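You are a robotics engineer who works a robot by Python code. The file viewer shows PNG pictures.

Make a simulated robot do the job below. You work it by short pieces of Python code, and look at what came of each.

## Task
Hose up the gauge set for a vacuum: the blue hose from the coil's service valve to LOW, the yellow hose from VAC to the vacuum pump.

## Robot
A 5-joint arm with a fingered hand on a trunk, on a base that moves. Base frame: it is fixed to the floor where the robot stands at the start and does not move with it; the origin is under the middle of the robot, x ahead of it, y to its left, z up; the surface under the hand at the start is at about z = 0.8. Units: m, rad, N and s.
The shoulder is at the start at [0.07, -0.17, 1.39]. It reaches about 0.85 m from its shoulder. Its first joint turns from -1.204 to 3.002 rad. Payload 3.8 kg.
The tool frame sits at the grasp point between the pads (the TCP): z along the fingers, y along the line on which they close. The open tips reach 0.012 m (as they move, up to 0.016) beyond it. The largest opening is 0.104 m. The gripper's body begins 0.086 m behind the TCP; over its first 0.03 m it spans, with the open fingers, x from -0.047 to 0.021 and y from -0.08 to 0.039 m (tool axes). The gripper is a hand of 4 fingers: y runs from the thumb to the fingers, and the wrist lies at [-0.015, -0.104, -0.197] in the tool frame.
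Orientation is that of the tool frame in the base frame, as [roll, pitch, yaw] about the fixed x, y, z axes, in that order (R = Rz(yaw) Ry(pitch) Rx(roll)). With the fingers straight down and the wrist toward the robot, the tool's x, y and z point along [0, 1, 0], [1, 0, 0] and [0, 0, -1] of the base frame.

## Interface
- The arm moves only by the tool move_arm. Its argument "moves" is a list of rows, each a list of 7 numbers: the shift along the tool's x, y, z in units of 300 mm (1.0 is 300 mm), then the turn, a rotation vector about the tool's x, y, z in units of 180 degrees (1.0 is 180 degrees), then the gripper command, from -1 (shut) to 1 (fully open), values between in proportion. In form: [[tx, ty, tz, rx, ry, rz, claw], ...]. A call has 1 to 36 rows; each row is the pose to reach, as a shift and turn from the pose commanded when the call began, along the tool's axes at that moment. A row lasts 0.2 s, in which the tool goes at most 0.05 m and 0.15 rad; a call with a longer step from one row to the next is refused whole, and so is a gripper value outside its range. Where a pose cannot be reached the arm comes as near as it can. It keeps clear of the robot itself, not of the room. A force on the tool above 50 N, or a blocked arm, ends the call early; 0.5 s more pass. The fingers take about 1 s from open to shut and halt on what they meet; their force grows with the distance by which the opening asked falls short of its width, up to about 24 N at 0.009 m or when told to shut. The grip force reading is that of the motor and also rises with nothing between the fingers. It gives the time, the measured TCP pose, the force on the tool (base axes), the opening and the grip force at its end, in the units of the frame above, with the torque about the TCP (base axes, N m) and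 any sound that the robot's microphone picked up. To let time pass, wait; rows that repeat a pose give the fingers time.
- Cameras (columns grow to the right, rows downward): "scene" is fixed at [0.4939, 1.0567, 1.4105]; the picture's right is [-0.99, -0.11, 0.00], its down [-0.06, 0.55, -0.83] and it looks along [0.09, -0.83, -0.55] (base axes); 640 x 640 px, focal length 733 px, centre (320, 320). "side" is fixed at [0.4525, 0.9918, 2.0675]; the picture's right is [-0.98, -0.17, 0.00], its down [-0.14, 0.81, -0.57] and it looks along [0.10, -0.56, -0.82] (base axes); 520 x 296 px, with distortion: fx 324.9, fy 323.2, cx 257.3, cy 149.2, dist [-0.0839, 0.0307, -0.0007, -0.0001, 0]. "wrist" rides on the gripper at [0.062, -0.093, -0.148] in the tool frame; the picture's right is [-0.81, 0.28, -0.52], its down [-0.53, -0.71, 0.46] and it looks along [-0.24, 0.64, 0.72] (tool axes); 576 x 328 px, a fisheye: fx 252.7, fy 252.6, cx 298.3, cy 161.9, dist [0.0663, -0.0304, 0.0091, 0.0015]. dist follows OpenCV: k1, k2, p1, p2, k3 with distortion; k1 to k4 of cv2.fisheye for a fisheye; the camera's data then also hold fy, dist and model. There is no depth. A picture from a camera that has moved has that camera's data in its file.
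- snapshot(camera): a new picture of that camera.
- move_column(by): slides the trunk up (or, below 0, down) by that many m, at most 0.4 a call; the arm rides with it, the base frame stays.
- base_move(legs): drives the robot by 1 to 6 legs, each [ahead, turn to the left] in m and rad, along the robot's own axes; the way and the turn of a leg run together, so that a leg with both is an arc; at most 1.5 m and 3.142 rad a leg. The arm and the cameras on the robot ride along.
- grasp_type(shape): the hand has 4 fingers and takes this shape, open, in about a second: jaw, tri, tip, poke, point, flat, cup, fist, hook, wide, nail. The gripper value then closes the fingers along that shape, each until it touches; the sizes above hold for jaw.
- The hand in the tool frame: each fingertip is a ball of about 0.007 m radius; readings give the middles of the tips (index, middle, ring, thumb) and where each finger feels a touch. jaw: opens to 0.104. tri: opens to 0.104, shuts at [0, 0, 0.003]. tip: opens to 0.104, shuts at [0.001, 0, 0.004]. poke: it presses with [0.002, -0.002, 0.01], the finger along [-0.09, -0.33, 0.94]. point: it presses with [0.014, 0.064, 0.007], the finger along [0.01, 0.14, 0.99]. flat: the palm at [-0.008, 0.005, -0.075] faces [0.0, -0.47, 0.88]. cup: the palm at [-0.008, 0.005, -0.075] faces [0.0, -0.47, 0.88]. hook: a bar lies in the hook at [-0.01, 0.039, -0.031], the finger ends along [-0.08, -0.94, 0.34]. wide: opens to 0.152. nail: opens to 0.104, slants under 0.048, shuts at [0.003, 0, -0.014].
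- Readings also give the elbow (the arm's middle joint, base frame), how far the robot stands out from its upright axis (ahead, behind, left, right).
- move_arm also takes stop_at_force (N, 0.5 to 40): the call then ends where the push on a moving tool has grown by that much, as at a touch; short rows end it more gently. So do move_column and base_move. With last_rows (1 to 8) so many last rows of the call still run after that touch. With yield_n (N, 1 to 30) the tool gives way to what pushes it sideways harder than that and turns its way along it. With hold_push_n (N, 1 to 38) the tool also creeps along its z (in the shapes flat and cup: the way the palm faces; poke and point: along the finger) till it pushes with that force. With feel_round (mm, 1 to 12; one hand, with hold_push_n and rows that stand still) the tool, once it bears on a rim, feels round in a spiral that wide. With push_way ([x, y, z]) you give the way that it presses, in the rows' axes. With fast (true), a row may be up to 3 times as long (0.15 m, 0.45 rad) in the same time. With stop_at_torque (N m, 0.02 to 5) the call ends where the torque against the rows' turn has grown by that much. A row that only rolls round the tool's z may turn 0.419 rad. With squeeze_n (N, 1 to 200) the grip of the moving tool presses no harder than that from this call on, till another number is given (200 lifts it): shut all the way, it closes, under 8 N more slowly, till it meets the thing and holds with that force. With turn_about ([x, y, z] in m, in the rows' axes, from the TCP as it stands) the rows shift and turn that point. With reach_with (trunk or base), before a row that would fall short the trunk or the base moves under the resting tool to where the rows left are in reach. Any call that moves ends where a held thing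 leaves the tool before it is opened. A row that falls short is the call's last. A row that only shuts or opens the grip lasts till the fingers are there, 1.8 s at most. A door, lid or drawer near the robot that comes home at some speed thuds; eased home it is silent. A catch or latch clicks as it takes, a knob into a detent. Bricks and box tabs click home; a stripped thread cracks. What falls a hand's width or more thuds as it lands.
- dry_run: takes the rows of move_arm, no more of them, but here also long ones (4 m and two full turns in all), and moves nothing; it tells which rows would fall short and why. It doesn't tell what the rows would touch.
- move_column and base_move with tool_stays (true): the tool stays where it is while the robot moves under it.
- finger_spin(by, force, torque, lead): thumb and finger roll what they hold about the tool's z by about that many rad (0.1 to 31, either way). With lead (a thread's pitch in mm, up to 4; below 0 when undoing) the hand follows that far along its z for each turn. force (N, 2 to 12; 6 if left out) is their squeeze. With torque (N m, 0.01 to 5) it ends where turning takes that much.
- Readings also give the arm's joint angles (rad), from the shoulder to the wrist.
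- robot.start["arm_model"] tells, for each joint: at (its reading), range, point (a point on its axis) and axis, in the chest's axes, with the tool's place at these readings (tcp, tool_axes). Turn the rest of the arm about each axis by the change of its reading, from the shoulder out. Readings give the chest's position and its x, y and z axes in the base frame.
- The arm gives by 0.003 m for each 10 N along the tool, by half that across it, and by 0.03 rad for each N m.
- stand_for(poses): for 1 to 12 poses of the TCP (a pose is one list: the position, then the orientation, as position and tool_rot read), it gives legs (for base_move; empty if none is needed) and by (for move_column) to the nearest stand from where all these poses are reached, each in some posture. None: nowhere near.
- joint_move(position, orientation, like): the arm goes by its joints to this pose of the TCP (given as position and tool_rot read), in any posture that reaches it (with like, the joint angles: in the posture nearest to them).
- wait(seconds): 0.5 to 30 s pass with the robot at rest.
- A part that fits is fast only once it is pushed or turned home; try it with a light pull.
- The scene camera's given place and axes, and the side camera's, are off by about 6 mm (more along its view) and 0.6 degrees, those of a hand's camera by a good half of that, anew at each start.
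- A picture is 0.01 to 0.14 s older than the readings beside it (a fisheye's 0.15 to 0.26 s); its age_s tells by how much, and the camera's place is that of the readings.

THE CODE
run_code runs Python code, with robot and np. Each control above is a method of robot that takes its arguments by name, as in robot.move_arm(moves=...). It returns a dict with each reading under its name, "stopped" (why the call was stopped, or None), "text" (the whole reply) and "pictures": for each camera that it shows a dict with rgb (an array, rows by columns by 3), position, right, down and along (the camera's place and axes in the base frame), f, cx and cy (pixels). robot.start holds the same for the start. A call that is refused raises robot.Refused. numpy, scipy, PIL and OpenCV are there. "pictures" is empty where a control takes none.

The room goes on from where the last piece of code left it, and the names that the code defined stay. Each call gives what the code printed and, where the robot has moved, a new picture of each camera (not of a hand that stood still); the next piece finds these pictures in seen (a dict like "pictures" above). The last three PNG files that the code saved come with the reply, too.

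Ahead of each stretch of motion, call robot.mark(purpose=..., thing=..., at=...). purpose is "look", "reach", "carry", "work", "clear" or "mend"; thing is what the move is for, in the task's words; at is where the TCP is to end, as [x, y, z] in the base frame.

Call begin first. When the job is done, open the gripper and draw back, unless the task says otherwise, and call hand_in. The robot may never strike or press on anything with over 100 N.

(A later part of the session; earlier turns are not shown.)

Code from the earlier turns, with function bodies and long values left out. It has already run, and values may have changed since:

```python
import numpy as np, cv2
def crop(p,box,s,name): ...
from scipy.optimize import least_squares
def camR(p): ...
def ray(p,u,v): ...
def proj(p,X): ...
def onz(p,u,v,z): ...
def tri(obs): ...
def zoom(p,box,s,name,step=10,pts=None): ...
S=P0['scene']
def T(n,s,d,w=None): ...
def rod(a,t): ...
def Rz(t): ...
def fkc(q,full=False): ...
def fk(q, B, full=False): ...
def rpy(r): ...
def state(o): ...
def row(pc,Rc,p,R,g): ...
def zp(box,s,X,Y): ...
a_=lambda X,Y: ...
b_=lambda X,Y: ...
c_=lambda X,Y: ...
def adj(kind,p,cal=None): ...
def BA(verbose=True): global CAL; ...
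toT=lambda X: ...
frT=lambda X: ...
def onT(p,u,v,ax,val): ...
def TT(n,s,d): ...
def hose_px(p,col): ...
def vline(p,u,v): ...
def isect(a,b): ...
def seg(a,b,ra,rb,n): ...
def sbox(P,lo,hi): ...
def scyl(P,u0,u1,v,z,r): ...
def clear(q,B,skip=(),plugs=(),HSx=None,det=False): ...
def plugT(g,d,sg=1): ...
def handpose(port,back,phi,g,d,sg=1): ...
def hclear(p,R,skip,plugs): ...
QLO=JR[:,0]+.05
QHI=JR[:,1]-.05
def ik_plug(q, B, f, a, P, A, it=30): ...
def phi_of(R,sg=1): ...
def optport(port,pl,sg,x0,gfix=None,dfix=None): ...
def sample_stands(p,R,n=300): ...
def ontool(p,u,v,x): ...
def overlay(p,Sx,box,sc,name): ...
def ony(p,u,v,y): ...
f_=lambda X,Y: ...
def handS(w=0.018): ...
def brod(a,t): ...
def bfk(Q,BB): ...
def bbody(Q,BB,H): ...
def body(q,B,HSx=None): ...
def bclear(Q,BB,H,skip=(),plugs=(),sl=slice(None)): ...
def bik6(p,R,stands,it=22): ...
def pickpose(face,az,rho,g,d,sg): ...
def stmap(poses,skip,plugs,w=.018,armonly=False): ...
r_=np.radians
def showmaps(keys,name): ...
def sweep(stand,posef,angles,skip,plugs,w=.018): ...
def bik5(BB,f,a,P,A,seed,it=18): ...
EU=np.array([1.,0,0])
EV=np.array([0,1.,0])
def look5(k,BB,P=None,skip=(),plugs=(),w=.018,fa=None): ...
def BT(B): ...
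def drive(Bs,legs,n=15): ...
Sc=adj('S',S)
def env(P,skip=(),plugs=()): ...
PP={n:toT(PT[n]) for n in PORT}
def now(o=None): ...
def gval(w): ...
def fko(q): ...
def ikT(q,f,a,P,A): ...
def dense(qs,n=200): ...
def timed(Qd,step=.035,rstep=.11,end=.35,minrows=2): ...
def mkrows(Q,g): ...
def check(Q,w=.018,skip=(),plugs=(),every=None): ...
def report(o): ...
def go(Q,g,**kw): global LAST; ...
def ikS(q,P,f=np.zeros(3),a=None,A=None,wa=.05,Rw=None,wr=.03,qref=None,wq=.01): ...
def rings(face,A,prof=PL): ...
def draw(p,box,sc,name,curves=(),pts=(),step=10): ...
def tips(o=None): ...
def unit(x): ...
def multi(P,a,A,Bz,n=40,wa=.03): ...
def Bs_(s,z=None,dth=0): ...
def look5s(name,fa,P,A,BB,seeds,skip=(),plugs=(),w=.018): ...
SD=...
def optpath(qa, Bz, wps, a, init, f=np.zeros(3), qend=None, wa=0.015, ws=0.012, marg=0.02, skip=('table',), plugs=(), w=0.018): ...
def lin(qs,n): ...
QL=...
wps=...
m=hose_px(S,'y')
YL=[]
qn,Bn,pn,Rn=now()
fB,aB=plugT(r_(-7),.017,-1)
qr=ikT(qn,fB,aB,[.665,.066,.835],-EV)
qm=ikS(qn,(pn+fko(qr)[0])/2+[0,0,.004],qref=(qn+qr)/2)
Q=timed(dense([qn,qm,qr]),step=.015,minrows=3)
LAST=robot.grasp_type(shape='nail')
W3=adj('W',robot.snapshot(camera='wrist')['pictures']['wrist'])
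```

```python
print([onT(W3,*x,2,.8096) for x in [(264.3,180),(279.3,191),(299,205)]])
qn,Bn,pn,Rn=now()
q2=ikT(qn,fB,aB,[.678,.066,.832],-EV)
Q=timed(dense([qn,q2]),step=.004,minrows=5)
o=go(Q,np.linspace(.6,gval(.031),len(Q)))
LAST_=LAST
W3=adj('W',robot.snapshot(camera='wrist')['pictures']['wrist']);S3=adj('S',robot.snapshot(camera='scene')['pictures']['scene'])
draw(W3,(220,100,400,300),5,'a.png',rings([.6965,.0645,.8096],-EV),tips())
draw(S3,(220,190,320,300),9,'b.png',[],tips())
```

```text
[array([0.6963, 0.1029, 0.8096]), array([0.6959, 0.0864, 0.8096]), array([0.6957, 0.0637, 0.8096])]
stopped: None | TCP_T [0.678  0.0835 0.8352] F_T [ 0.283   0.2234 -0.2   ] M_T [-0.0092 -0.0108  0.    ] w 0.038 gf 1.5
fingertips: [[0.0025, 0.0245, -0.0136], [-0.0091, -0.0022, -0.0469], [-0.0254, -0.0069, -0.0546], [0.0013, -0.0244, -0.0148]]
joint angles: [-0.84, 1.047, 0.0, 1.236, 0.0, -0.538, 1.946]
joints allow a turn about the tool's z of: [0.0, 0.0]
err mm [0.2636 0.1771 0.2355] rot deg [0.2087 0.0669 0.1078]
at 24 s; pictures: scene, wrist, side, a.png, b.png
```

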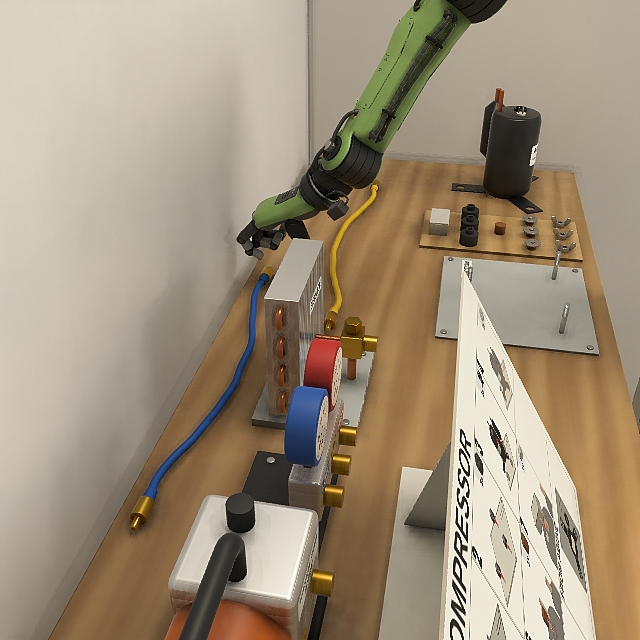

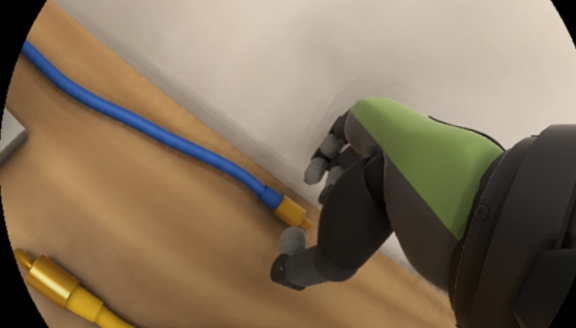

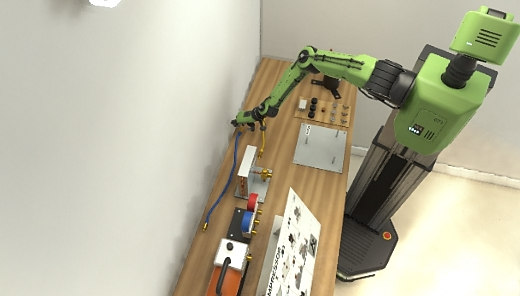

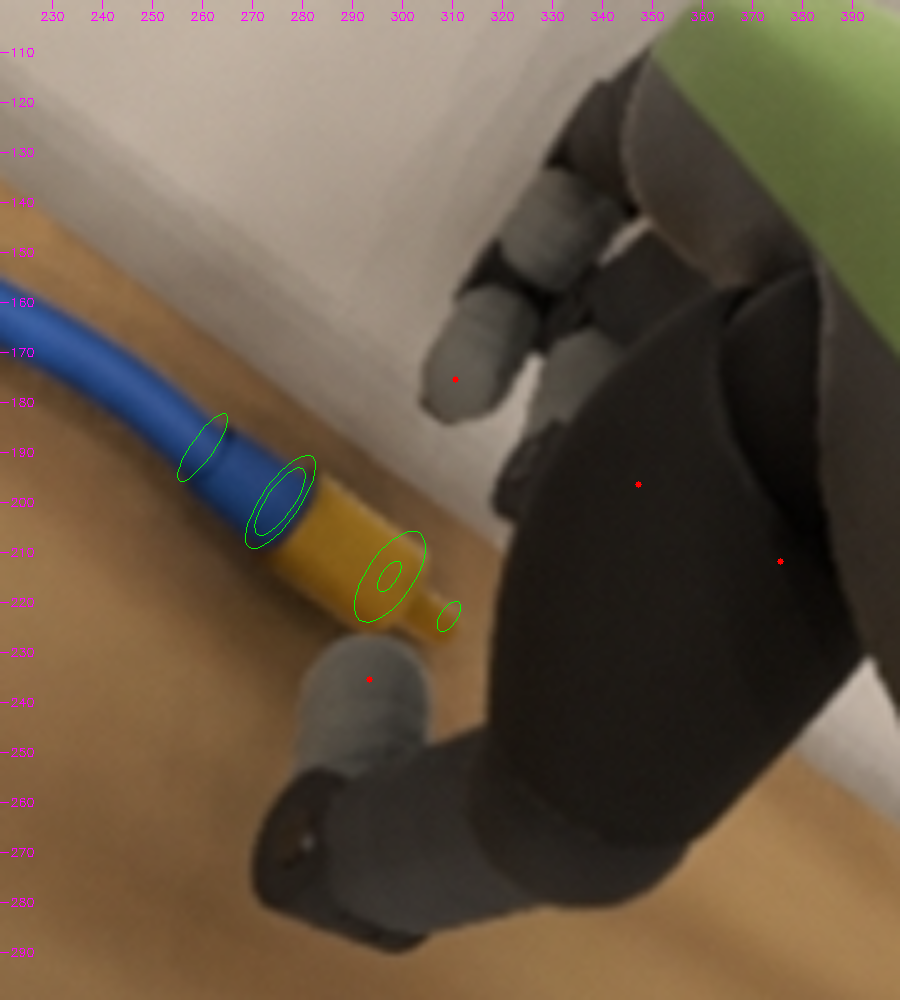

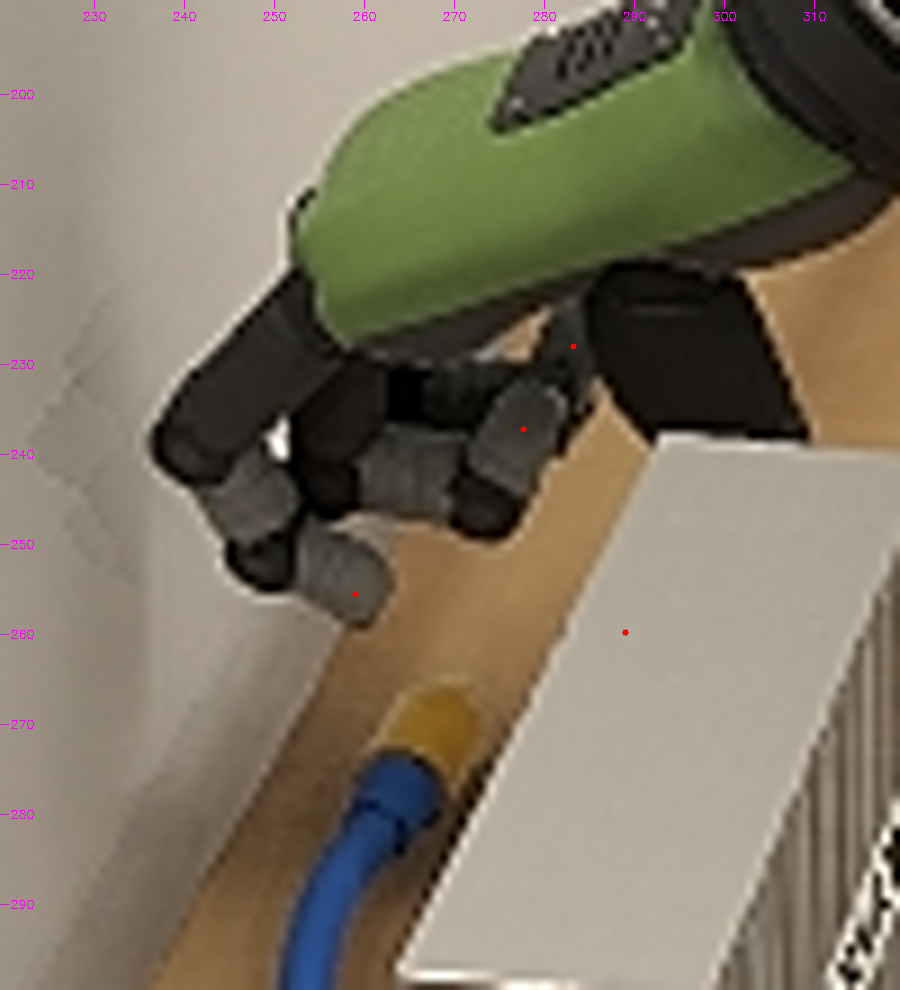

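```python
def handS(w=0.018):
    h=w/2+.006
    ip=[.007,.018+.5*h,-.037];tm=[0,-.012-.52*h,-.054]
    L=[seg([.001,h,.003],ip,.007,.008,5),seg(ip,[.012,.03,-.083],.009,.011,4),
       seg([-.009,.003,-.027],[-.012,.032,-.03],.008,.008,5),seg([-.012,.032,-.03],[-.012,.03,-.083],.009,.011,4),
       seg([0,-h,.002],tm,.008,.010,5),seg(tm,[0,-.028,-.09],.013,.016,4),
       seg([-.035,.025,-.08],[-.033,.03,-.035],.011,.008,3),seg([-.028,.002,-.036],[-.025,-.0075,-.055],.008,.008,2),
       seg([.006,.02,-.09],[.0,-.055,-.13],.016,.021,5),seg([-.031,.02,-.09],[-.027,-.055,-.13],.016,.02,5),
       seg([-.015,-.06,-.138],[-.015,-.085,-.171],.031,.031,3),
       [[.065,-.101,-.157,.021]],seg([.02,-.08,-.16],[.06,-.11,-.17],.008,.008,3)]
    return np.vstack(L)
HS=handS()
def azv(d): return np.array([np.cos(r_(d)),np.sin(r_(d)),0])
qn,Bn,pn,Rn=now()
for g in (-17,-10):
  for az in (-90,-85,-80,-75):
    look5s('g%d az%d'%(g,az),plugT(r_(g),0,-1),[.696,.080,.8096],azv(az),[Bn],[qn],w=.03)
```

```text
g-17 az-90 [-0.01   0.205  1.39   1.216] [-0.57  0.92  1.06 -0.66  1.58] roll 7.3 sv 0.079 [(0.0147, 'wall', 14), (0.0466, 'coil', 45)]
   g-17 az-85 [-0.01   0.205  1.39   1.216] [-0.6   0.93  1.05 -0.58  1.55] roll 5.9 sv 0.079 [(0.0137, 'wall', 14), (0.0569, 'coil', 45)]
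   g-17 az-80 [-0.01   0.205  1.39   1.216] [-0.62  0.94  1.04 -0.49  1.5 ] roll 4.6 sv 0.079 [(0.013, 'wall', 14), (0.0676, 'coil', 45)]
   g-17 az-75 [-0.01   0.205  1.39   1.216] [-0.64  0.95  1.03 -0.41  1.45] roll 3.4 sv 0.077 [(0.0114, 'wall', 29), (0.0784, 'coil', 45)]
   g-10 az-90 [-0.01   0.205  1.39   1.216] [-0.63  0.94  1.05 -0.51  1.71] roll 6.8 sv 0.079 [(0.0143, 'wall', 14), (0.0637, 'coil', 45)]
   g-10 az-85 [-0.01   0.205  1.39   1.216] [-0.65  0.95  1.03 -0.42  1.67] roll 5.5 sv 0.077 [(0.013, 'wall', 14), (0.074, 'coil', 45)]
   g-10 az-80 [-0.01   0.205  1.39   1.216] [-0.66  0.96  1.   -0.33  1.61] roll 4.4 sv 0.074 [(0.0121, 'wall', 14), (0.0845, 'coil', 45)]
   g-10 az-75 [-0.01   0.205  1.39   1.216] [-0.67  0.96  0.97 -0.24  1.55] roll 3.4 sv 0.071 [(0.0099, 'wall', 29), (0.0952, 'coil', 45)]
at 24 s; pictures: none, as the robot has not moved
```

```python
f0,aB=plugT(r_(-17),0,-1);AB=azv(-78)
q2=ikT(qn,f0,aB,[.668,.081,.836],AB);print(clear(q2,Bn,(),(),handS(.102),True))
o=go(timed(dense([qn,q2]),step=.01,rstep=.08,minrows=3),gval(.06))
LAST=robot.grasp_type(shape='tip');report(LAST)
qn,Bn,pn,Rn=now()
q3=ikT(qn,f0,aB,[.680,.0805,.834],AB);q4=ikT(q3,f0,aB,[.694,.080,.826],AB)
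Q=timed(dense([qn,q3,q4]),step=.006,minrows=6);ws=np.interp(np.arange(len(Q)),[0,2],[.07,.030]);check(Q,ws)
o=go(Q,[gval(x) for x in ws])
W3=adj('W',robot.snapshot(camera='wrist')['pictures']['wrist']);S3=adj('S',robot.snapshot(camera='scene')['pictures']['scene'])
draw(W3,(230,130,370,280),7,'a.png',rings([.6958,.0635,.8096],-EV),tips())
draw(S3,(220,190,320,300),9,'b.png',[],tips())
```

```text
[(0.0181, 'wall', 0), (0.0257, 'table', 18), (0.073, 'coil', 45), (0.1072, 'studs', 73)]
stopped: None | TCP_T [0.6668 0.0819 0.8373] F_T [ 0.1673  0.4148 -0.3   ] M_T [-0.0116  0.0191 -0.01  ] w 0.0609 gf 0.0
fingertips: [[0.0002, 0.0381, -0.0041], [-0.0091, -0.0022, -0.0469], [-0.0254, -0.0069, -0.0546], [-0.0001, -0.0374, -0.0047]]
joint angles: [-0.864, 1.065, 0.0, 1.302, 0.0, -0.597, 1.703]
joints allow a turn about the tool's z of: [0.0, 0.0]
err mm [-0.9095  0.1088 -1.5658] rot deg [-0.3117 -0.0872 -0.0261]
stopped: None | TCP_T [0.6668 0.0817 0.8373] F_T [ 0.2234 -0.283  -0.3   ] M_T [ 0.01    0.0008 -0.02  ] w 0.0984 gf 0.0
fingertips: [[0.0011, 0.0576, 0.0022], [-0.0091, -0.0022, -0.0469], [-0.0254, -0.0069, -0.0546], [0.0001, -0.0597, 0.0015]]
joint angles: [-0.866, 1.065, 0.0, 1.302, 0.0, -0.595, 1.703]
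rows 7 min clear (0.0152, 'wall', 29) at 6 end (0.0152, 'wall', 29)
stopped: None | TCP_T [0.6949 0.081  0.8288] F_T [ 0.1558 -0.6897  0.2   ] M_T [ 0.0415 -0.0167  0.02  ] w 0.0294 gf 0.1
fingertips: [[-0.0006, 0.0215, 0.0039], [-0.0091, -0.0039, -0.0464], [-0.0258, -0.0071, -0.0559], [-0.0004, -0.0227, 0.0031]]
joint angles: [-0.735, 1.009, 0.0, 1.141, 0.0, -0.501, 1.593]
joints allow a turn about the tool's z of: [0.175, -0.175]
err mm [ 1.3386  0.182  -0.0606] rot deg [0.2511 0.1589 0.0412]
at 28 s; pictures: scene, wrist, side, a.png, b.png
```

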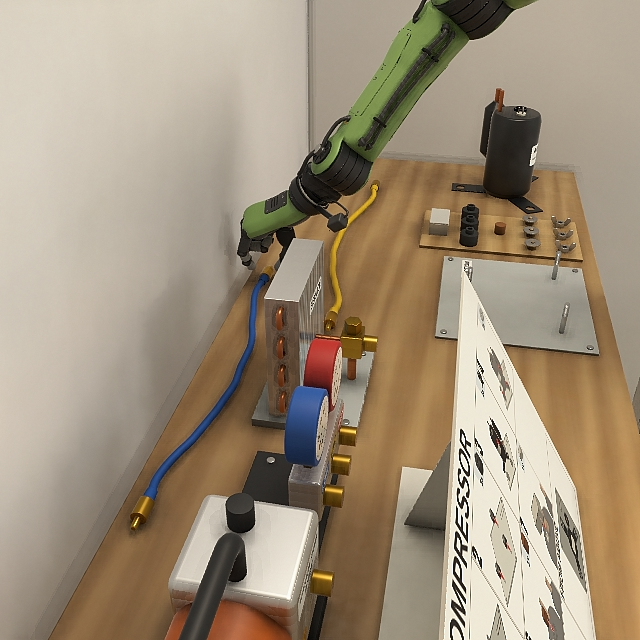

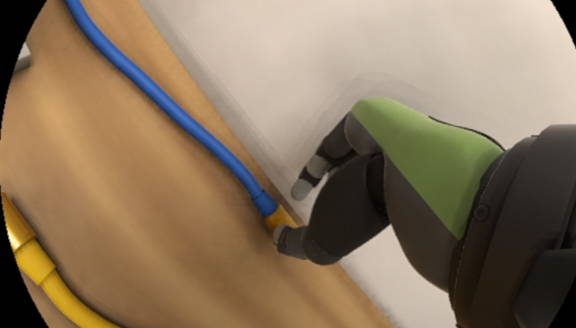

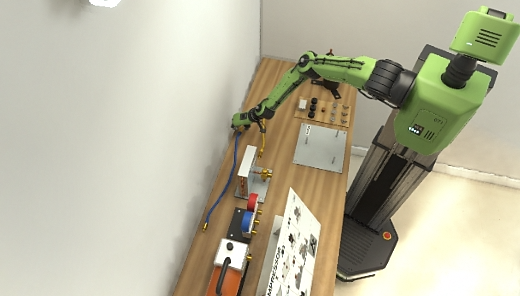

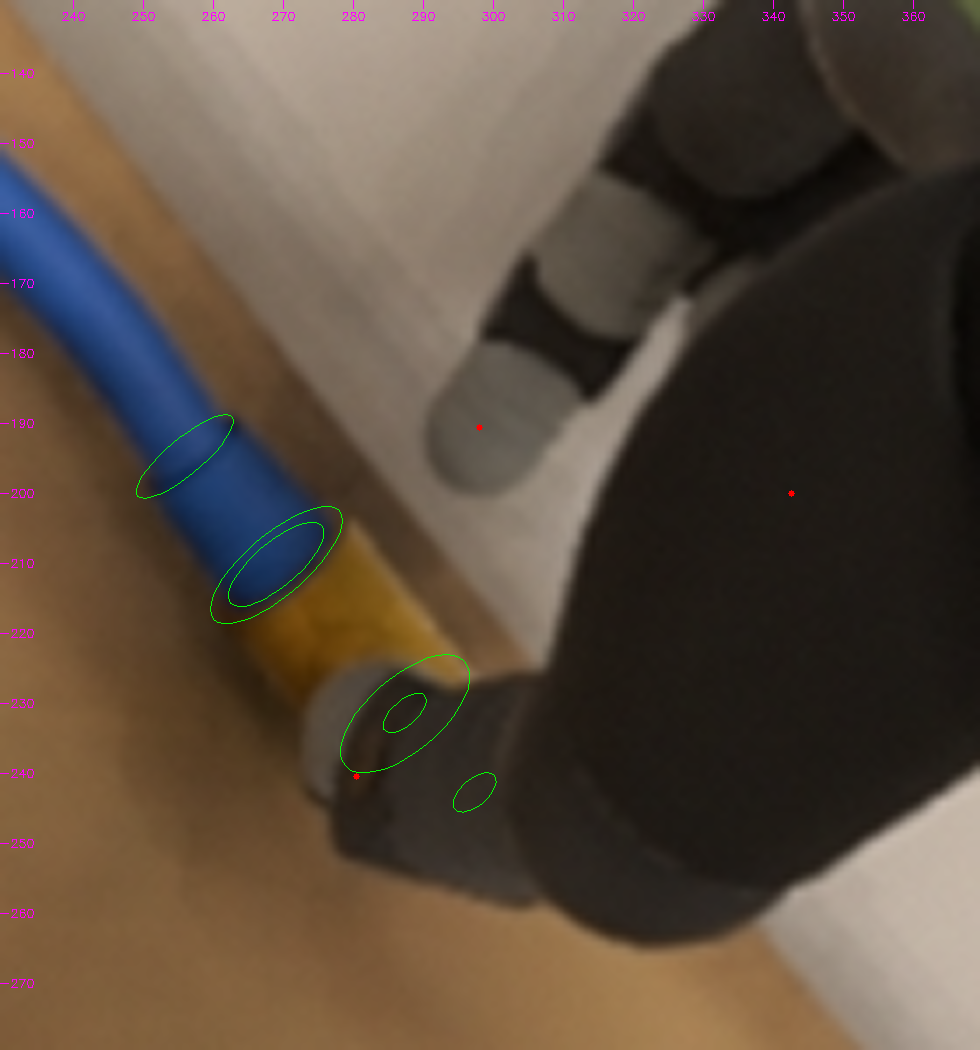

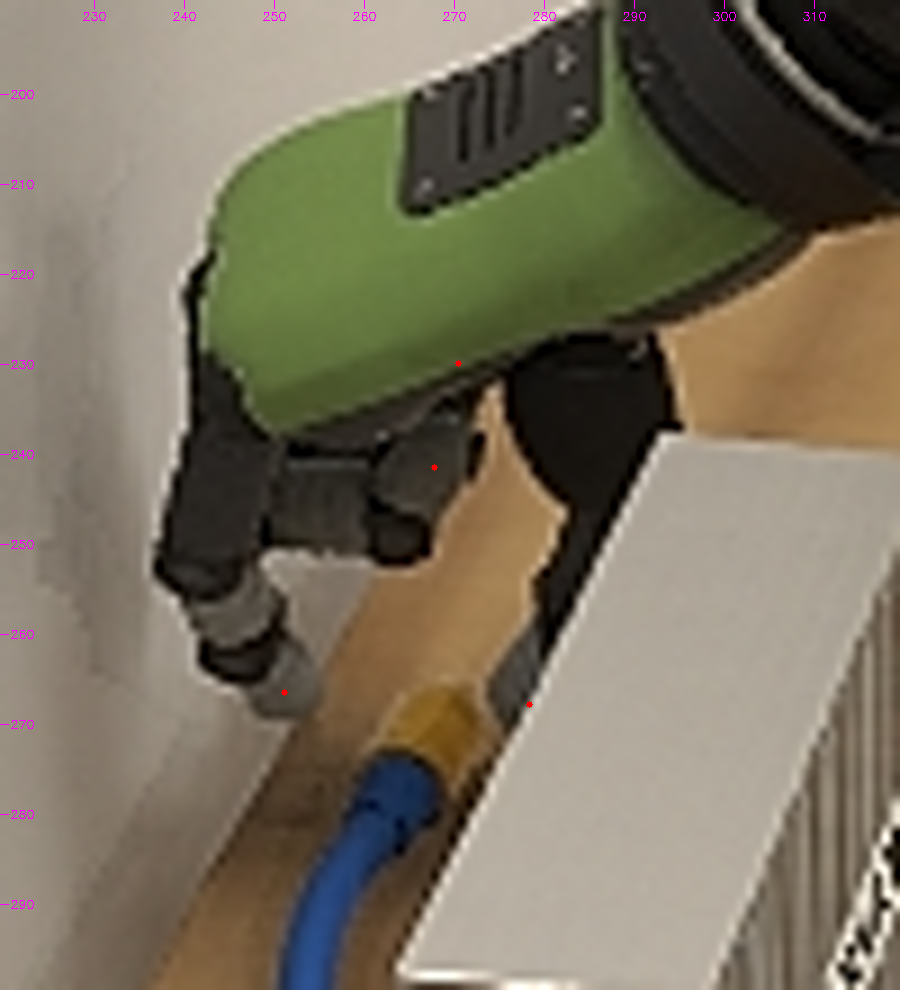

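```python
qn,Bn,pn,Rn=now()
qm=ikT(qn,f0,aB,[.6955,.0775,.818],AB);qg=ikT(qm,f0,aB,[.6955,.0765,.8065],AB)
robot.mark(purpose='reach',thing='blue hose',at=list(map(float,frT([.6955,.0765,.812]))))
o=go(timed(dense([qn,qm,qg]),step=.005,minrows=4),gval(.030),stop_at_force=3);print(tips())
qn,Bn,pn,Rn=now()
q2=ikT(qn,np.zeros(3),aB,pn+[0,0,-.002],Rn@aB)
o=go(np.array([(qn+q2)/2,q2,q2,q2]),[-.6,-1,-1,-1]);print(tips())
W3=adj('W',robot.snapshot(camera='wrist')['pictures']['wrist'])
draw(W3,(230,130,370,280),7,'a.png',rings([.696,.062,.8096],-EV),tips())
```

```text
stopped: stopped in row 6: the force on the tool changed by as much as was asked; the commanded pose now lies on the row's line, as far along as the tool got | TCP_T [0.6938 0.0774 0.814 ] F_T [-0.1352 -0.8135 -0.2   ] M_T [-0.0048  0.0598  0.05  ] w 0.0307 gf 0.3
fingertips: [[-0.0006, 0.0215, 0.0039], [-0.0087, -0.003, -0.0474], [-0.0252, -0.0068, -0.0543], [-0.0004, -0.0227, 0.0031]]
touch: [-, -, -, [0.0033, -0.0259, 0.0125]]
joint angles: [-0.66, 0.956, 0.0, 1.061, 0.0, -0.468, 1.504]
joints allow a turn about the tool's z of: [0.698, -0.175]
stopped in row 6: the force on the tool changed by as much as was asked; the commanded pose now lies on the row's line, as far along as the tool got
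err mm [-1.305   0.0749  4.6373] rot deg [-0.2509 -0.2008 -0.1162]
[[0.7154 0.0802 0.8119]
 [0.6865 0.0818 0.8615]
 [0.6849 0.0674 0.8727]
 [0.6721 0.0715 0.8096]]
stopped: None | TCP_T [0.695  0.0779 0.814 ] F_T [ 0.2074 -0.0836  3.4   ] M_T [-0.0291 -0.0124 -0.07  ] w 0.0193 gf 24.2
mean force: [-0.47, -0.32, 3.19]
fingertips: [[0.0013, 0.0115, 0.0022], [-0.0094, -0.0031, -0.0549], [-0.0249, -0.007, -0.0633], [-0.0002, -0.0142, 0.0025]]
touch: [[0.0027, 0.0087, 0.0037], -, -, [-0.0003, -0.0096, 0.0028]]
joint angles: [-0.649, 0.951, 0.0, 1.051, 0.0, -0.464, 1.496]
joints allow a turn about the tool's z of: [0.873, -0.175]
err mm [1.1641 0.4949 2.    ] rot deg [ 0.1222 -0.0244 -0.0571]
[[0.7063 0.0809 0.8123]
 [0.6868 0.0836 0.8689]
 [0.6847 0.0705 0.8812]
 [0.6815 0.0741 0.8107]]
at 31 s; pictures: scene, wrist, side, a.png
```

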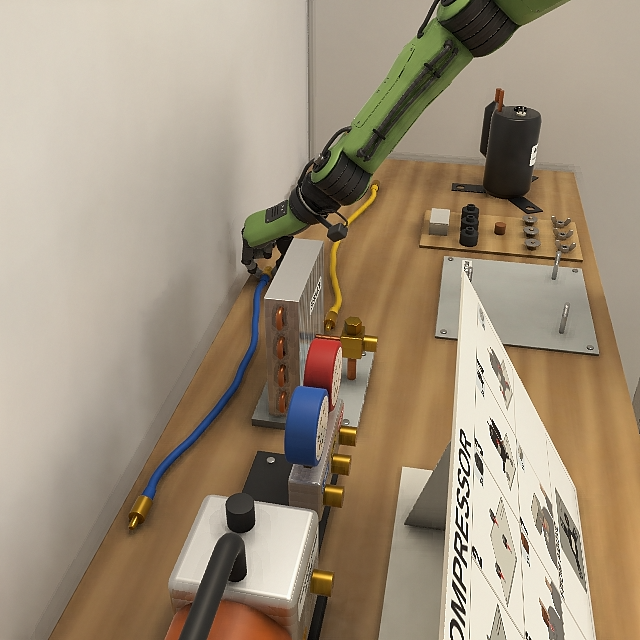

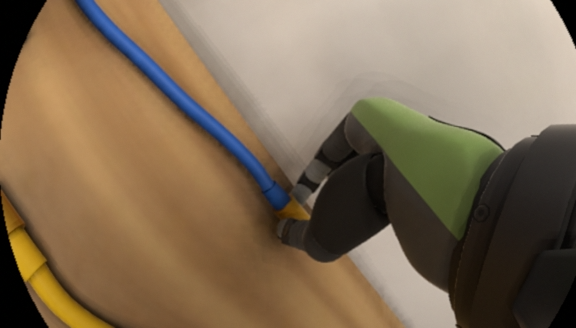

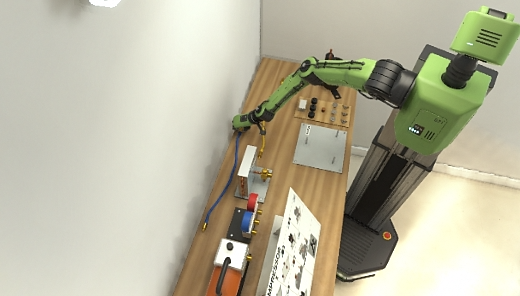

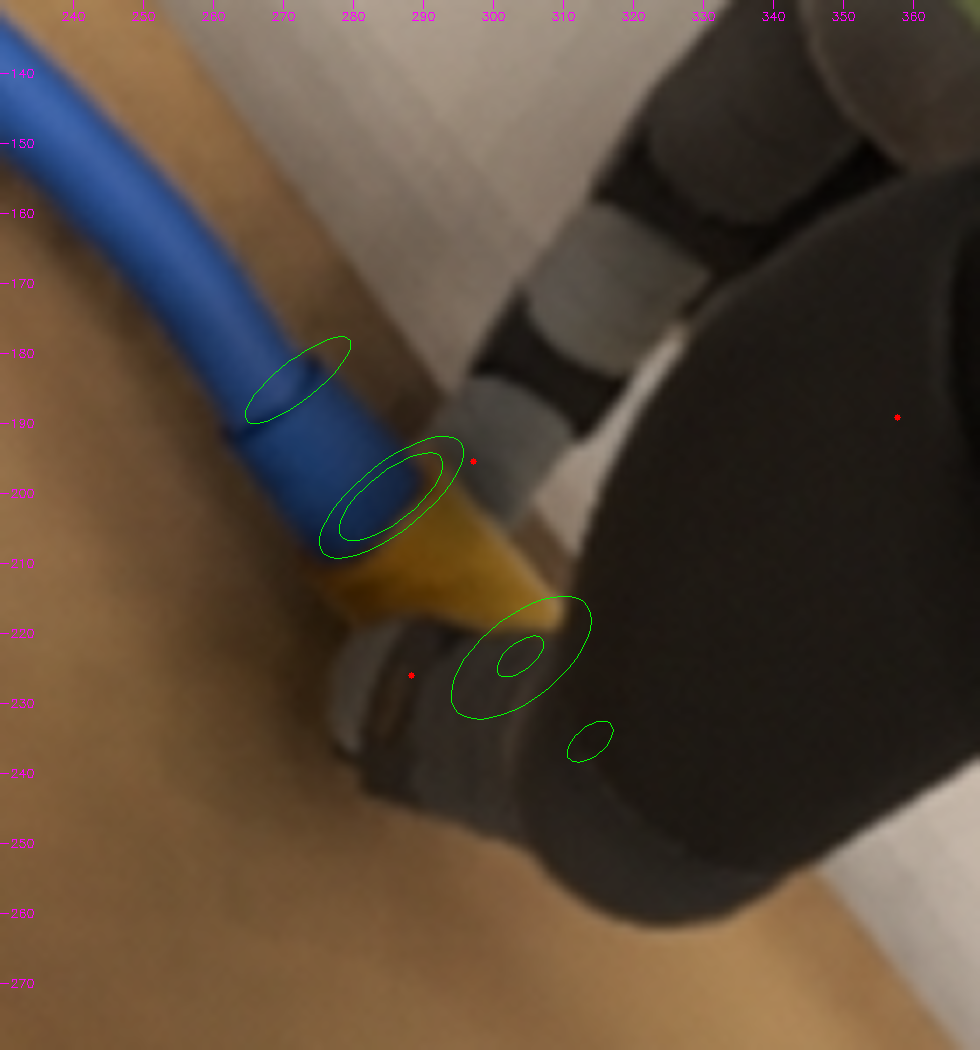

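```python
qn,Bn,pn,Rn=now()
aB=Rn.T@(-EV);fB=Rn.T@(np.array([.694,.0625,.8096])-pn);print(aB,fB)
qa=ikT(qn,np.zeros(3),aB,pn+[-.001,0,.012],-EV);qb=ikT(qa,np.zeros(3),aB,pn+[-.004,0,.03],-EV)
wps=[([.677,.08,.92],[0,-1,.3],.6),([.67,.12,1.03],[0,-1,1],.5),([.67,.2,1.15],[0,-.4,1],.4),([.67,.28,1.25],[0,0,1],.3),([.667,.34,1.33],[0,0,1],.3),([.66,.38,1.395],[0,0,1],1)]
QL=optpath(qb,Bn,wps,aB,QL[1:])
Q1=timed(dense([qn,qa,qb]),step=.008,end=.4)
Q2=timed(dense(np.vstack([qb,QL])),step=.033,rstep=.115,end=.2)
Q=np.vstack([Q1,Q2]);check(Q,skip=('table',))
robot.mark(purpose='carry',thing='blue hose',at=list(map(float,frT(PP['valve']-[.015,0,0]))))
o=go(Q,-1)
```

```text
[-0.9392 -0.2047  0.2756] [-0.013  -0.0044  0.0083]
   [0.678 0.08  0.918] [-0.86  1.16  1.54 -1.2   1.36] a [ 0.04 -0.87  0.5 ] z [ 0.27 -0.69 -0.67] (0.0356, 'wall', 14)
   [0.671 0.121 1.029] [-0.84  1.3   1.79 -1.69  1.  ] a [ 0.05 -0.56  0.83] z [ 0.38 -0.88 -0.29] (0.0443, 'coil', 45)
   [0.678 0.204 1.142] [-0.74  1.49  1.96 -1.92  0.6 ] a [ 0.1  -0.25  0.96] z [ 0.53 -0.85  0.01] (0.0471, 'wall', 14)
   [0.685 0.294 1.238] [-0.57  1.64  2.08 -1.92  0.28] a [ 0.11 -0.07  0.99] z [ 0.69 -0.71  0.15] (0.042, 'wall', 0)
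   [0.674 0.347 1.327] [-0.39  1.75  2.17 -1.92  0.09] a [ 0.04 -0.    1.  ] z [ 0.75 -0.61  0.25] (0.054, 'wall', 0)
   [0.66  0.38  1.395] [-0.26  1.82  2.23 -1.87 -0.03] a [-0.04  0.02  1.  ] z [ 0.79 -0.51  0.32] (0.0687, 'wall', 0)
rows 32 min clear (0.0143, 'wall', 29) at 0 end (0.0687, 'wall', 0)
stopped: None | TCP_T [0.6607 0.3805 1.3938] F_T [ 0.2475 -0.582  -1.3   ] M_T [-0.0008  0.01    0.03  ] w 0.0182 gf 23.9
fingertips: [[0.0013, 0.0115, 0.0022], [-0.0093, -0.002, -0.0585], [-0.025, -0.0042, -0.065], [-0.0009, -0.0134, 0.0012]]
touch: [[0.0004, 0.0088, 0.0026], -, -, [-0.0014, -0.0083, 0.0028]]
joint angles: [-0.26, 1.824, 0.0, 2.236, 0.0, -1.874, -0.028]
joints allow a turn about the tool's z of: [0.0, 0.0]
err mm [-0.8018  0.2561 -2.051 ] rot deg [ 0.0037 -0.1032  0.1931]
at 39 s; pictures: scene, wrist, side
```

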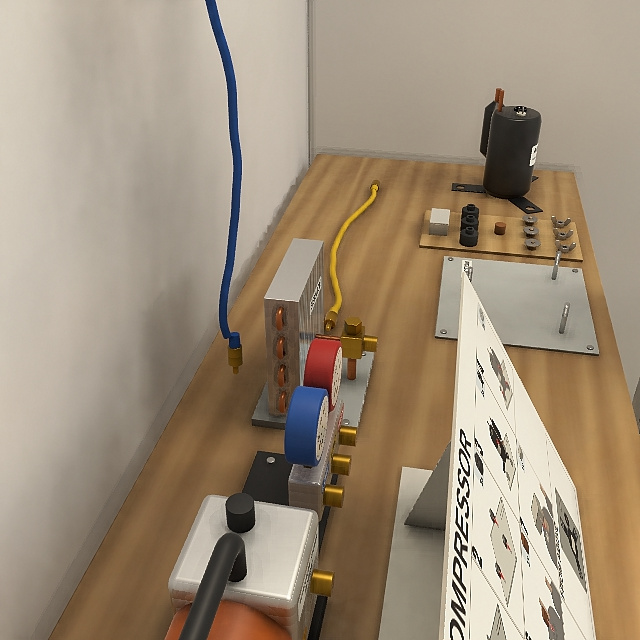

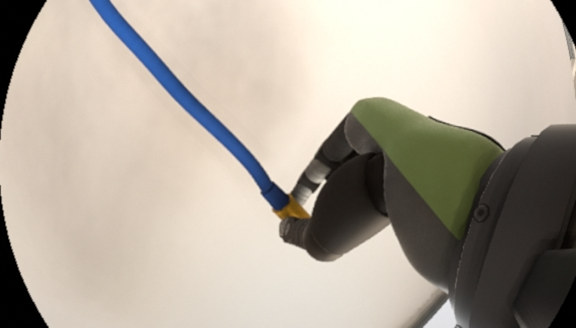

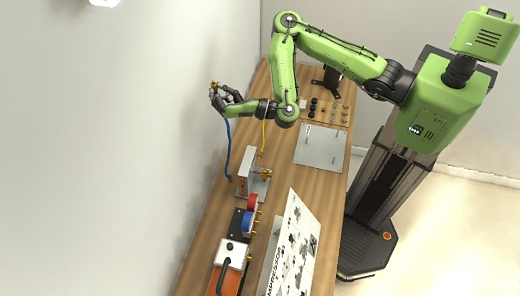

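```python
P4=dict(seen);S4=adj('S',P4['scene']);D4=adj('D',P4['side']);W4=adj('W',P4['wrist'])
zoom(D4,(205,160,255,200),16,'b.png',step=5)
qn,Bn,pn,Rn=now()
draw(W4,(230,140,350,260),8,'a.png',rings(pn+Rn@fB,Rn@aB),tips())
for uv in [(229.5,178),(231,181),(233,184)]:
    X,r=tri([(S4,236,371),(D4,*uv)]);print(toT(X),r)
print(onT(S4,236,371,1,.38))
```

```text
[0.6615 0.3576 0.8268] [array([-0.5,  0. ]), array([ 0.1, -0. ])]
[0.6496 0.3815 0.8464] [array([2.3, 0.1]), array([-0.7, -0. ])]
[0.637  0.4044 0.8654] [array([6., 0.]), array([-1.7, -0. ])]
[0.6531 0.38   0.8448]
at 39 s; pictures: b.png, a.png
```

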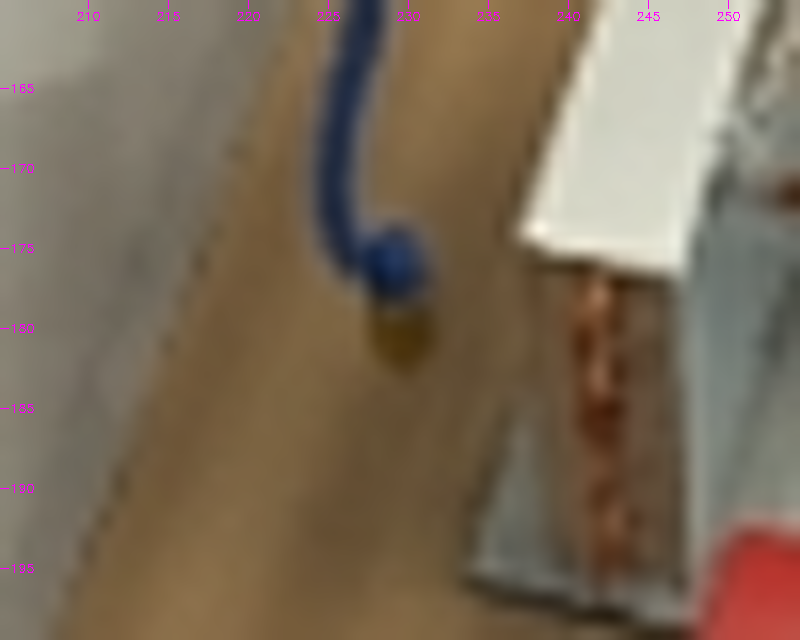

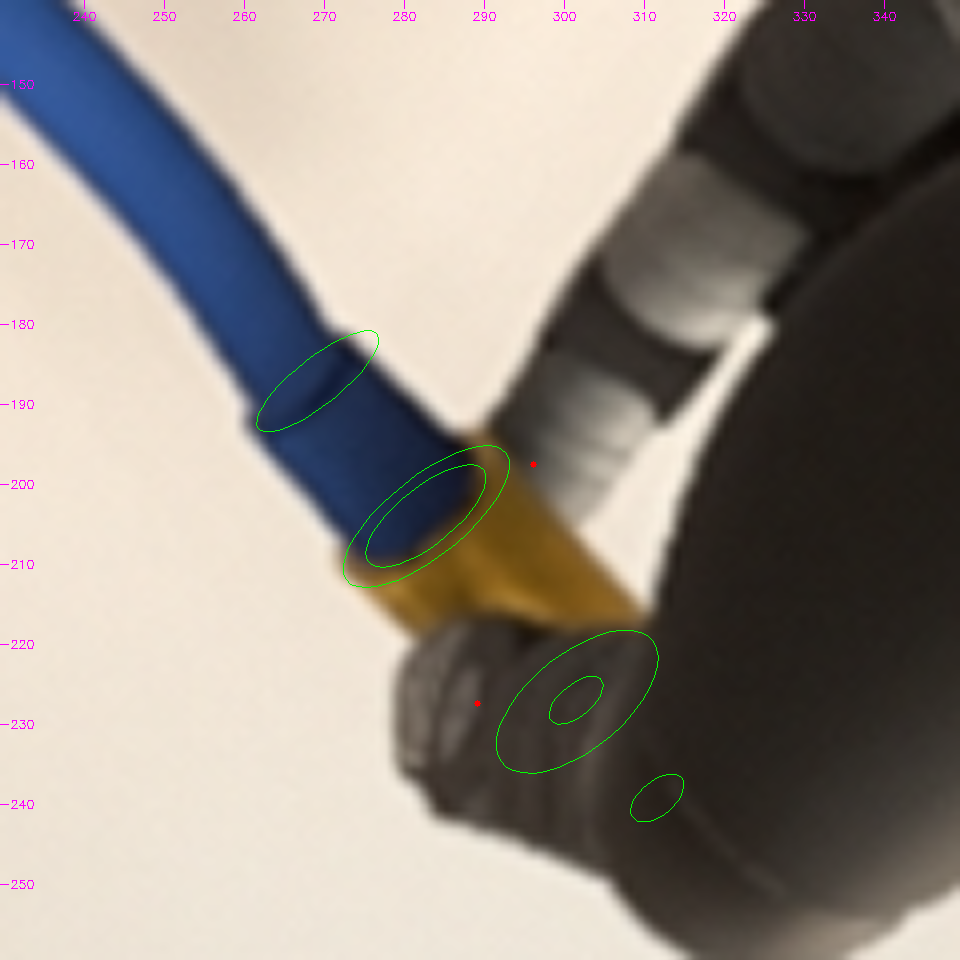

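```python
for dth in (-.8,-.9):
    Bt=Bs_(0,None,dth);print('turn',dth,fk(qn,Bt)[0])
    for aa in (aB,plugT(r_(-17),0,-1)[1]):
        look5s('valve',(aa*.014+[0,0,.003],aa),PP['valve']-[.009,0,0],EU,[Bt],SD,('valve',))
    look5s('pickA',plugT(r_(-17),.015,-1),[.52,-.15,.81],azv(-82),[Bt],SD)
    wps=[([.525,-.17,1.37],[0,0,1],.6),([.51,-.11,1.3],[0,0,1],1),([.49,-.03,1.21],[0,.3,1],.5),([.47,.07,1.12],[.3,.3,1],.5),([.45,.17,1.03],[.8,.4,1],.5),([.43,.26,.95],[1,.3,.4],.5),([.425,.315,.895],[1,0,0],1)]
    QV=optpath(qn,Bt,wps,aB,lin([[-.1,1.6,2.3,-1.8,-.2],[0,.5,2.3,-1.8,-.9],[.2,-.2,1.6,-1.5,-1.3]],7))
```

```text
turn -0.8 [ 0.5841 -0.1531  1.3952]
   valve [-0.009  0.204  1.391  0.416] [ 0.2  -0.21  1.56 -1.56 -1.46] roll -20.6 sv 0.111 [(0.0202, 'vbody', 30), (0.0574, 'cplate', 0)]
   valve [-0.009  0.204  1.391  0.416] [ 0.11 -0.21  1.65 -1.41 -1.31] roll -18.6 sv 0.116 [(0.0191, 'vbody', 30), (0.0568, 'cplate', 0)]
   pickA [-0.009  0.204  1.391  0.416] [-0.38  0.74  1.42 -0.49  0.67] roll 5.0 sv 0.082 [(0.0281, 'tray', 23), (0.0538, 'studs', 45)]
   [ 0.564 -0.16   1.366] [-0.13  1.62  2.28 -1.92 -0.27] a [ 0.12 -0.02  0.99] z [ 0.17 -0.96  0.24] (0.1437, 'wall', 29)
   [ 0.543 -0.121  1.292] [-0.11  1.37  2.42 -1.92 -0.49] a [ 0.34 -0.07  0.94] z [ 0.34 -0.93  0.1 ] (0.1685, 'wall', 29)
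   [ 0.535 -0.048  1.188] [ 0.05  0.87  2.42 -1.92 -0.81] a [ 0.56 -0.27  0.78] z [ 0.42 -0.87 -0.25] (0.1451, 'comp', 59)
   [0.5   0.068 1.098] [ 0.06  0.4   2.42 -1.92 -1.17] a [ 0.81 -0.2   0.55] z [ 0.53 -0.67 -0.52] (0.1705, 'studs', 59)
   [0.453 0.17  1.029] [-0.02  0.04  2.37 -1.83 -1.48] a [ 0.92 -0.02  0.38] z [ 0.57 -0.43 -0.69] (0.1211, 'coil', 29)
   [0.43  0.259 0.951] [-0.04 -0.18  2.1  -1.68 -1.64] a [0.97 0.09 0.22] z [ 0.5  -0.28 -0.82] (0.0824, 'vbody', 0)
   [0.425 0.315 0.895] [ 0.01 -0.26  1.84 -1.53 -1.69] a [0.98 0.14 0.15] z [ 0.45 -0.23 -0.87] (0.05, 'pvalve', 18)
turn -0.9 [ 0.5455 -0.2105  1.3952]
   valve [-0.009  0.204  1.391  0.316] [ 0.21 -0.29  1.51 -1.52 -1.54] roll -17.0 sv 0.111 [(0.0197, 'vbody', 30), (0.0581, 'cplate', 0)]
   valve [-0.009  0.204  1.391  0.316] [ 0.13 -0.29  1.6  -1.38 -1.4 ] roll -15.6 sv 0.117 [(0.0192, 'vbody', 30), (0.0574, 'cplate', 0)]
   pickA [-0.009  0.204  1.391  0.316] [-0.27  0.65  1.4  -0.46  0.5 ] roll 8.2 sv 0.072 [(0.0249, 'tray', 23), (0.0472, 'studs', 45)]
   [ 0.542 -0.192  1.365] [-0.06  1.58  2.32 -1.82 -0.22] a [ 0.05 -0.13  0.99] z [ 0.2  -0.97  0.14] (0.1687, 'wall', 29)
   [ 0.536 -0.166  1.264] [ 0.05  1.18  2.33 -1.84 -0.44] a [ 0.21 -0.37  0.91] z [ 0.21 -0.97 -0.14] (0.1715, 'wall', 29)
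   [ 0.518 -0.092  1.158] [ 0.11  0.77  2.32 -1.92 -0.68] a [ 0.45 -0.53  0.72] z [ 0.21 -0.89 -0.41] (0.132, 'comp', 59)
   [0.494 0.009 1.08 ] [ 0.1   0.42  2.32 -1.91 -0.86] a [ 0.65 -0.57  0.5 ] z [ 0.26 -0.73 -0.63] (0.1757, 'studs', 59)
   [0.493 0.082 1.002] [ 0.11  0.19  2.11 -1.8  -0.92] a [ 0.75 -0.6   0.29] z [ 0.18 -0.61 -0.77] (0.1304, 'coil', 8)
   [0.484 0.175 0.934] [ 0.11 -0.02  1.9  -1.63 -0.97] a [ 0.81 -0.58  0.11] z [ 0.13 -0.46 -0.88] (0.0511, 'coil', 27)
   [0.482 0.291 0.901] [ 0.22 -0.21  1.62 -1.51 -1.02] a [ 0.86 -0.51 -0.05] z [ 0.08 -0.32 -0.94] (0.0085, 'vbody', 14)
at 39 s; pictures: none, as the robot has not moved
```

```python
path=drive(Bn,[[0,-.9]]);print(min(clear(qn,b,(),(),HS,True)[0] for b in path))
LAST=robot.base_move(legs=[[0.,-0.9]]);report(LAST);print(now()[1])
```

```text
(0.0433, 'wall', 0)
stopped: None | TCP_T [ 0.5441 -0.2121  1.3953] F_T [-0.8811 -0.2715 -1.1   ] M_T [ 0.0514 -0.0159  0.    ] w 0.0167 gf 24.7
fingertips: [[0.0005, 0.0123, 0.0028], [-0.0093, -0.002, -0.0585], [-0.025, -0.0042, -0.065], [0.0001, -0.0129, 0.0012]]
touch: [[0.0023, 0.0091, 0.0026], -, -, [-0.0004, -0.0074, 0.0025]]
joint angles: [-0.255, 1.82, 0.0, 2.236, 0.0, -1.874, -0.037]
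[-0.0086  0.204   1.3908  0.3141]
at 46 s; pictures: scene, wrist, side
```

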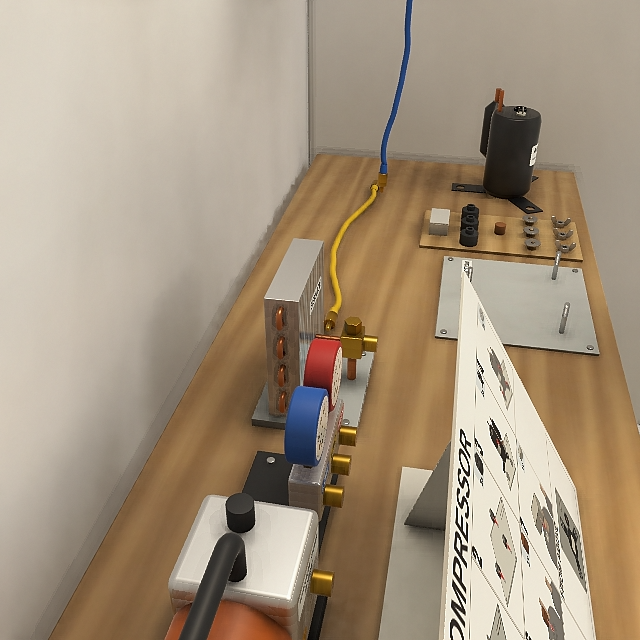

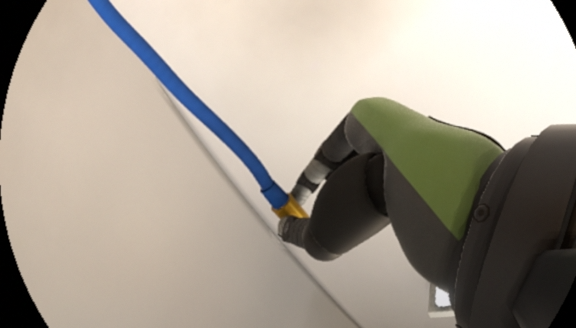

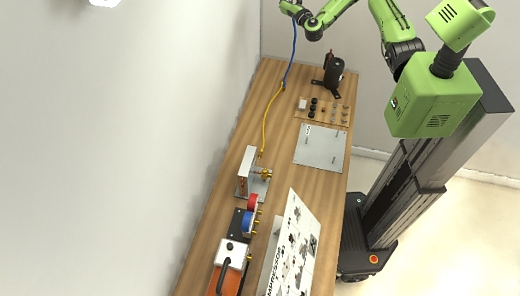

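```python
qn,Bn,pn,Rn=now()
aB=unit(aB*.5+plugT(r_(-17),0,-1)[1]*.5);fB=np.array([0,0,.003])+aB*.014
qe=ikT([.2,-.29,1.55,-1.5,-1.5],fB,aB,PP['valve']-[.04,0,0],EU);qe2=ikT(qe,fB,aB,PP['valve']-[.058,.012,-.012],EU);print(qe,qe2)
wps=[([.53,-.175,1.365],[0,0,1],1),([.52,-.11,1.29],[0,0,1],.7),([.50,-.03,1.2],[0,.0,1],.5),([.47,.07,1.11],[.5,.0,1],.5),([.44,.17,1.02],[.8,.1,.8],.5),([.415,.26,.94],[1,.1,.3],.5)]
init=QV[:6].copy()
for k in range(2): init=optpath(qn,Bn,wps,aB,init,qend=qe2,marg=.01);print()
QV=init
Q=timed(dense(np.vstack([qn,QV,qe2,qe])),step=.03,rstep=.11,end=.2);check(Q);print(robot.dry_run(moves=mkrows(Q,-1))['text'])
```

```text
[ 0.0722 -0.3288  1.668  -1.4559 -1.5046] [ 0.0099 -0.3403  1.7829 -1.5099 -1.5261]
   [ 0.53  -0.175  1.365] [ 0.07  1.44  2.39 -1.86 -0.33] a [ 0.15 -0.19  0.97] z [ 0.22 -0.97  0.07] (0.1818, 'wall', 29)
   [ 0.535 -0.119  1.286] [ 0.24  1.01  2.42 -1.92 -0.61] a [ 0.32 -0.4   0.86] z [ 0.31 -0.93 -0.21] (0.157, 'comp', 59)
   [ 0.528 -0.037  1.188] [ 0.21  0.64  2.42 -1.92 -0.89] a [ 0.61 -0.39  0.69] z [ 0.42 -0.81 -0.41] (0.1554, 'comp', 59)
   [0.487 0.069 1.098] [ 0.12  0.25  2.42 -1.92 -1.18] a [ 0.84 -0.28  0.46] z [ 0.48 -0.62 -0.62] (0.1577, 'studs', 59)
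   [0.442 0.17  1.02 ] [ 0.   -0.08  2.32 -1.81 -1.41] a [ 0.96 -0.13  0.26] z [ 0.46 -0.41 -0.79] (0.1222, 'coil', 29)
   [0.415 0.259 0.941] [-0.03 -0.28  2.04 -1.66 -1.52] a [ 1.   -0.04  0.08] z [ 0.35 -0.28 -0.9 ] (0.0885, 'vbody', 29)

   [ 0.53  -0.175  1.365] [ 0.07  1.44  2.39 -1.86 -0.33] a [ 0.15 -0.19  0.97] z [ 0.22 -0.97  0.07] (0.1818, 'wall', 29)
   [ 0.535 -0.119  1.286] [ 0.24  1.01  2.42 -1.92 -0.61] a [ 0.32 -0.4   0.86] z [ 0.31 -0.93 -0.21] (0.157, 'comp', 59)
   [ 0.528 -0.037  1.188] [ 0.21  0.64  2.42 -1.92 -0.89] a [ 0.61 -0.39  0.69] z [ 0.42 -0.81 -0.41] (0.1554, 'comp', 59)
   [0.487 0.069 1.098] [ 0.12  0.25  2.42 -1.92 -1.18] a [ 0.84 -0.28  0.46] z [ 0.48 -0.62 -0.62] (0.1577, 'studs', 59)
   [0.442 0.17  1.02 ] [ 0.   -0.08  2.32 -1.81 -1.41] a [ 0.96 -0.13  0.26] z [ 0.46 -0.41 -0.79] (0.1222, 'coil', 29)
   [0.415 0.259 0.941] [-0.03 -0.28  2.04 -1.66 -1.52] a [ 1.   -0.04  0.08] z [ 0.35 -0.28 -0.9 ] (0.0885, 'vbody', 29)

rows 30 min clear (0.0446, 'pvalve', 18) at 29 end (0.0446, 'pvalve', 18)
would fall short: row 23, 24, 25, 26, 27, 28, 29, 30 (row 23: the arm would meet the robot's body; short by 0.015 m and 0.035 rad; no clear posture reaches the last pose from here; with reach_with the robot looks for a place from which the rows are in reach)
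fingertips at the last pose, as now bent (base frame): [[0.451, 0.299, 0.868], [0.445, 0.303, 0.931], [0.459, 0.304, 0.942], [0.452, 0.276, 0.877]]
at 49 s; pictures: scene, wrist, side
```

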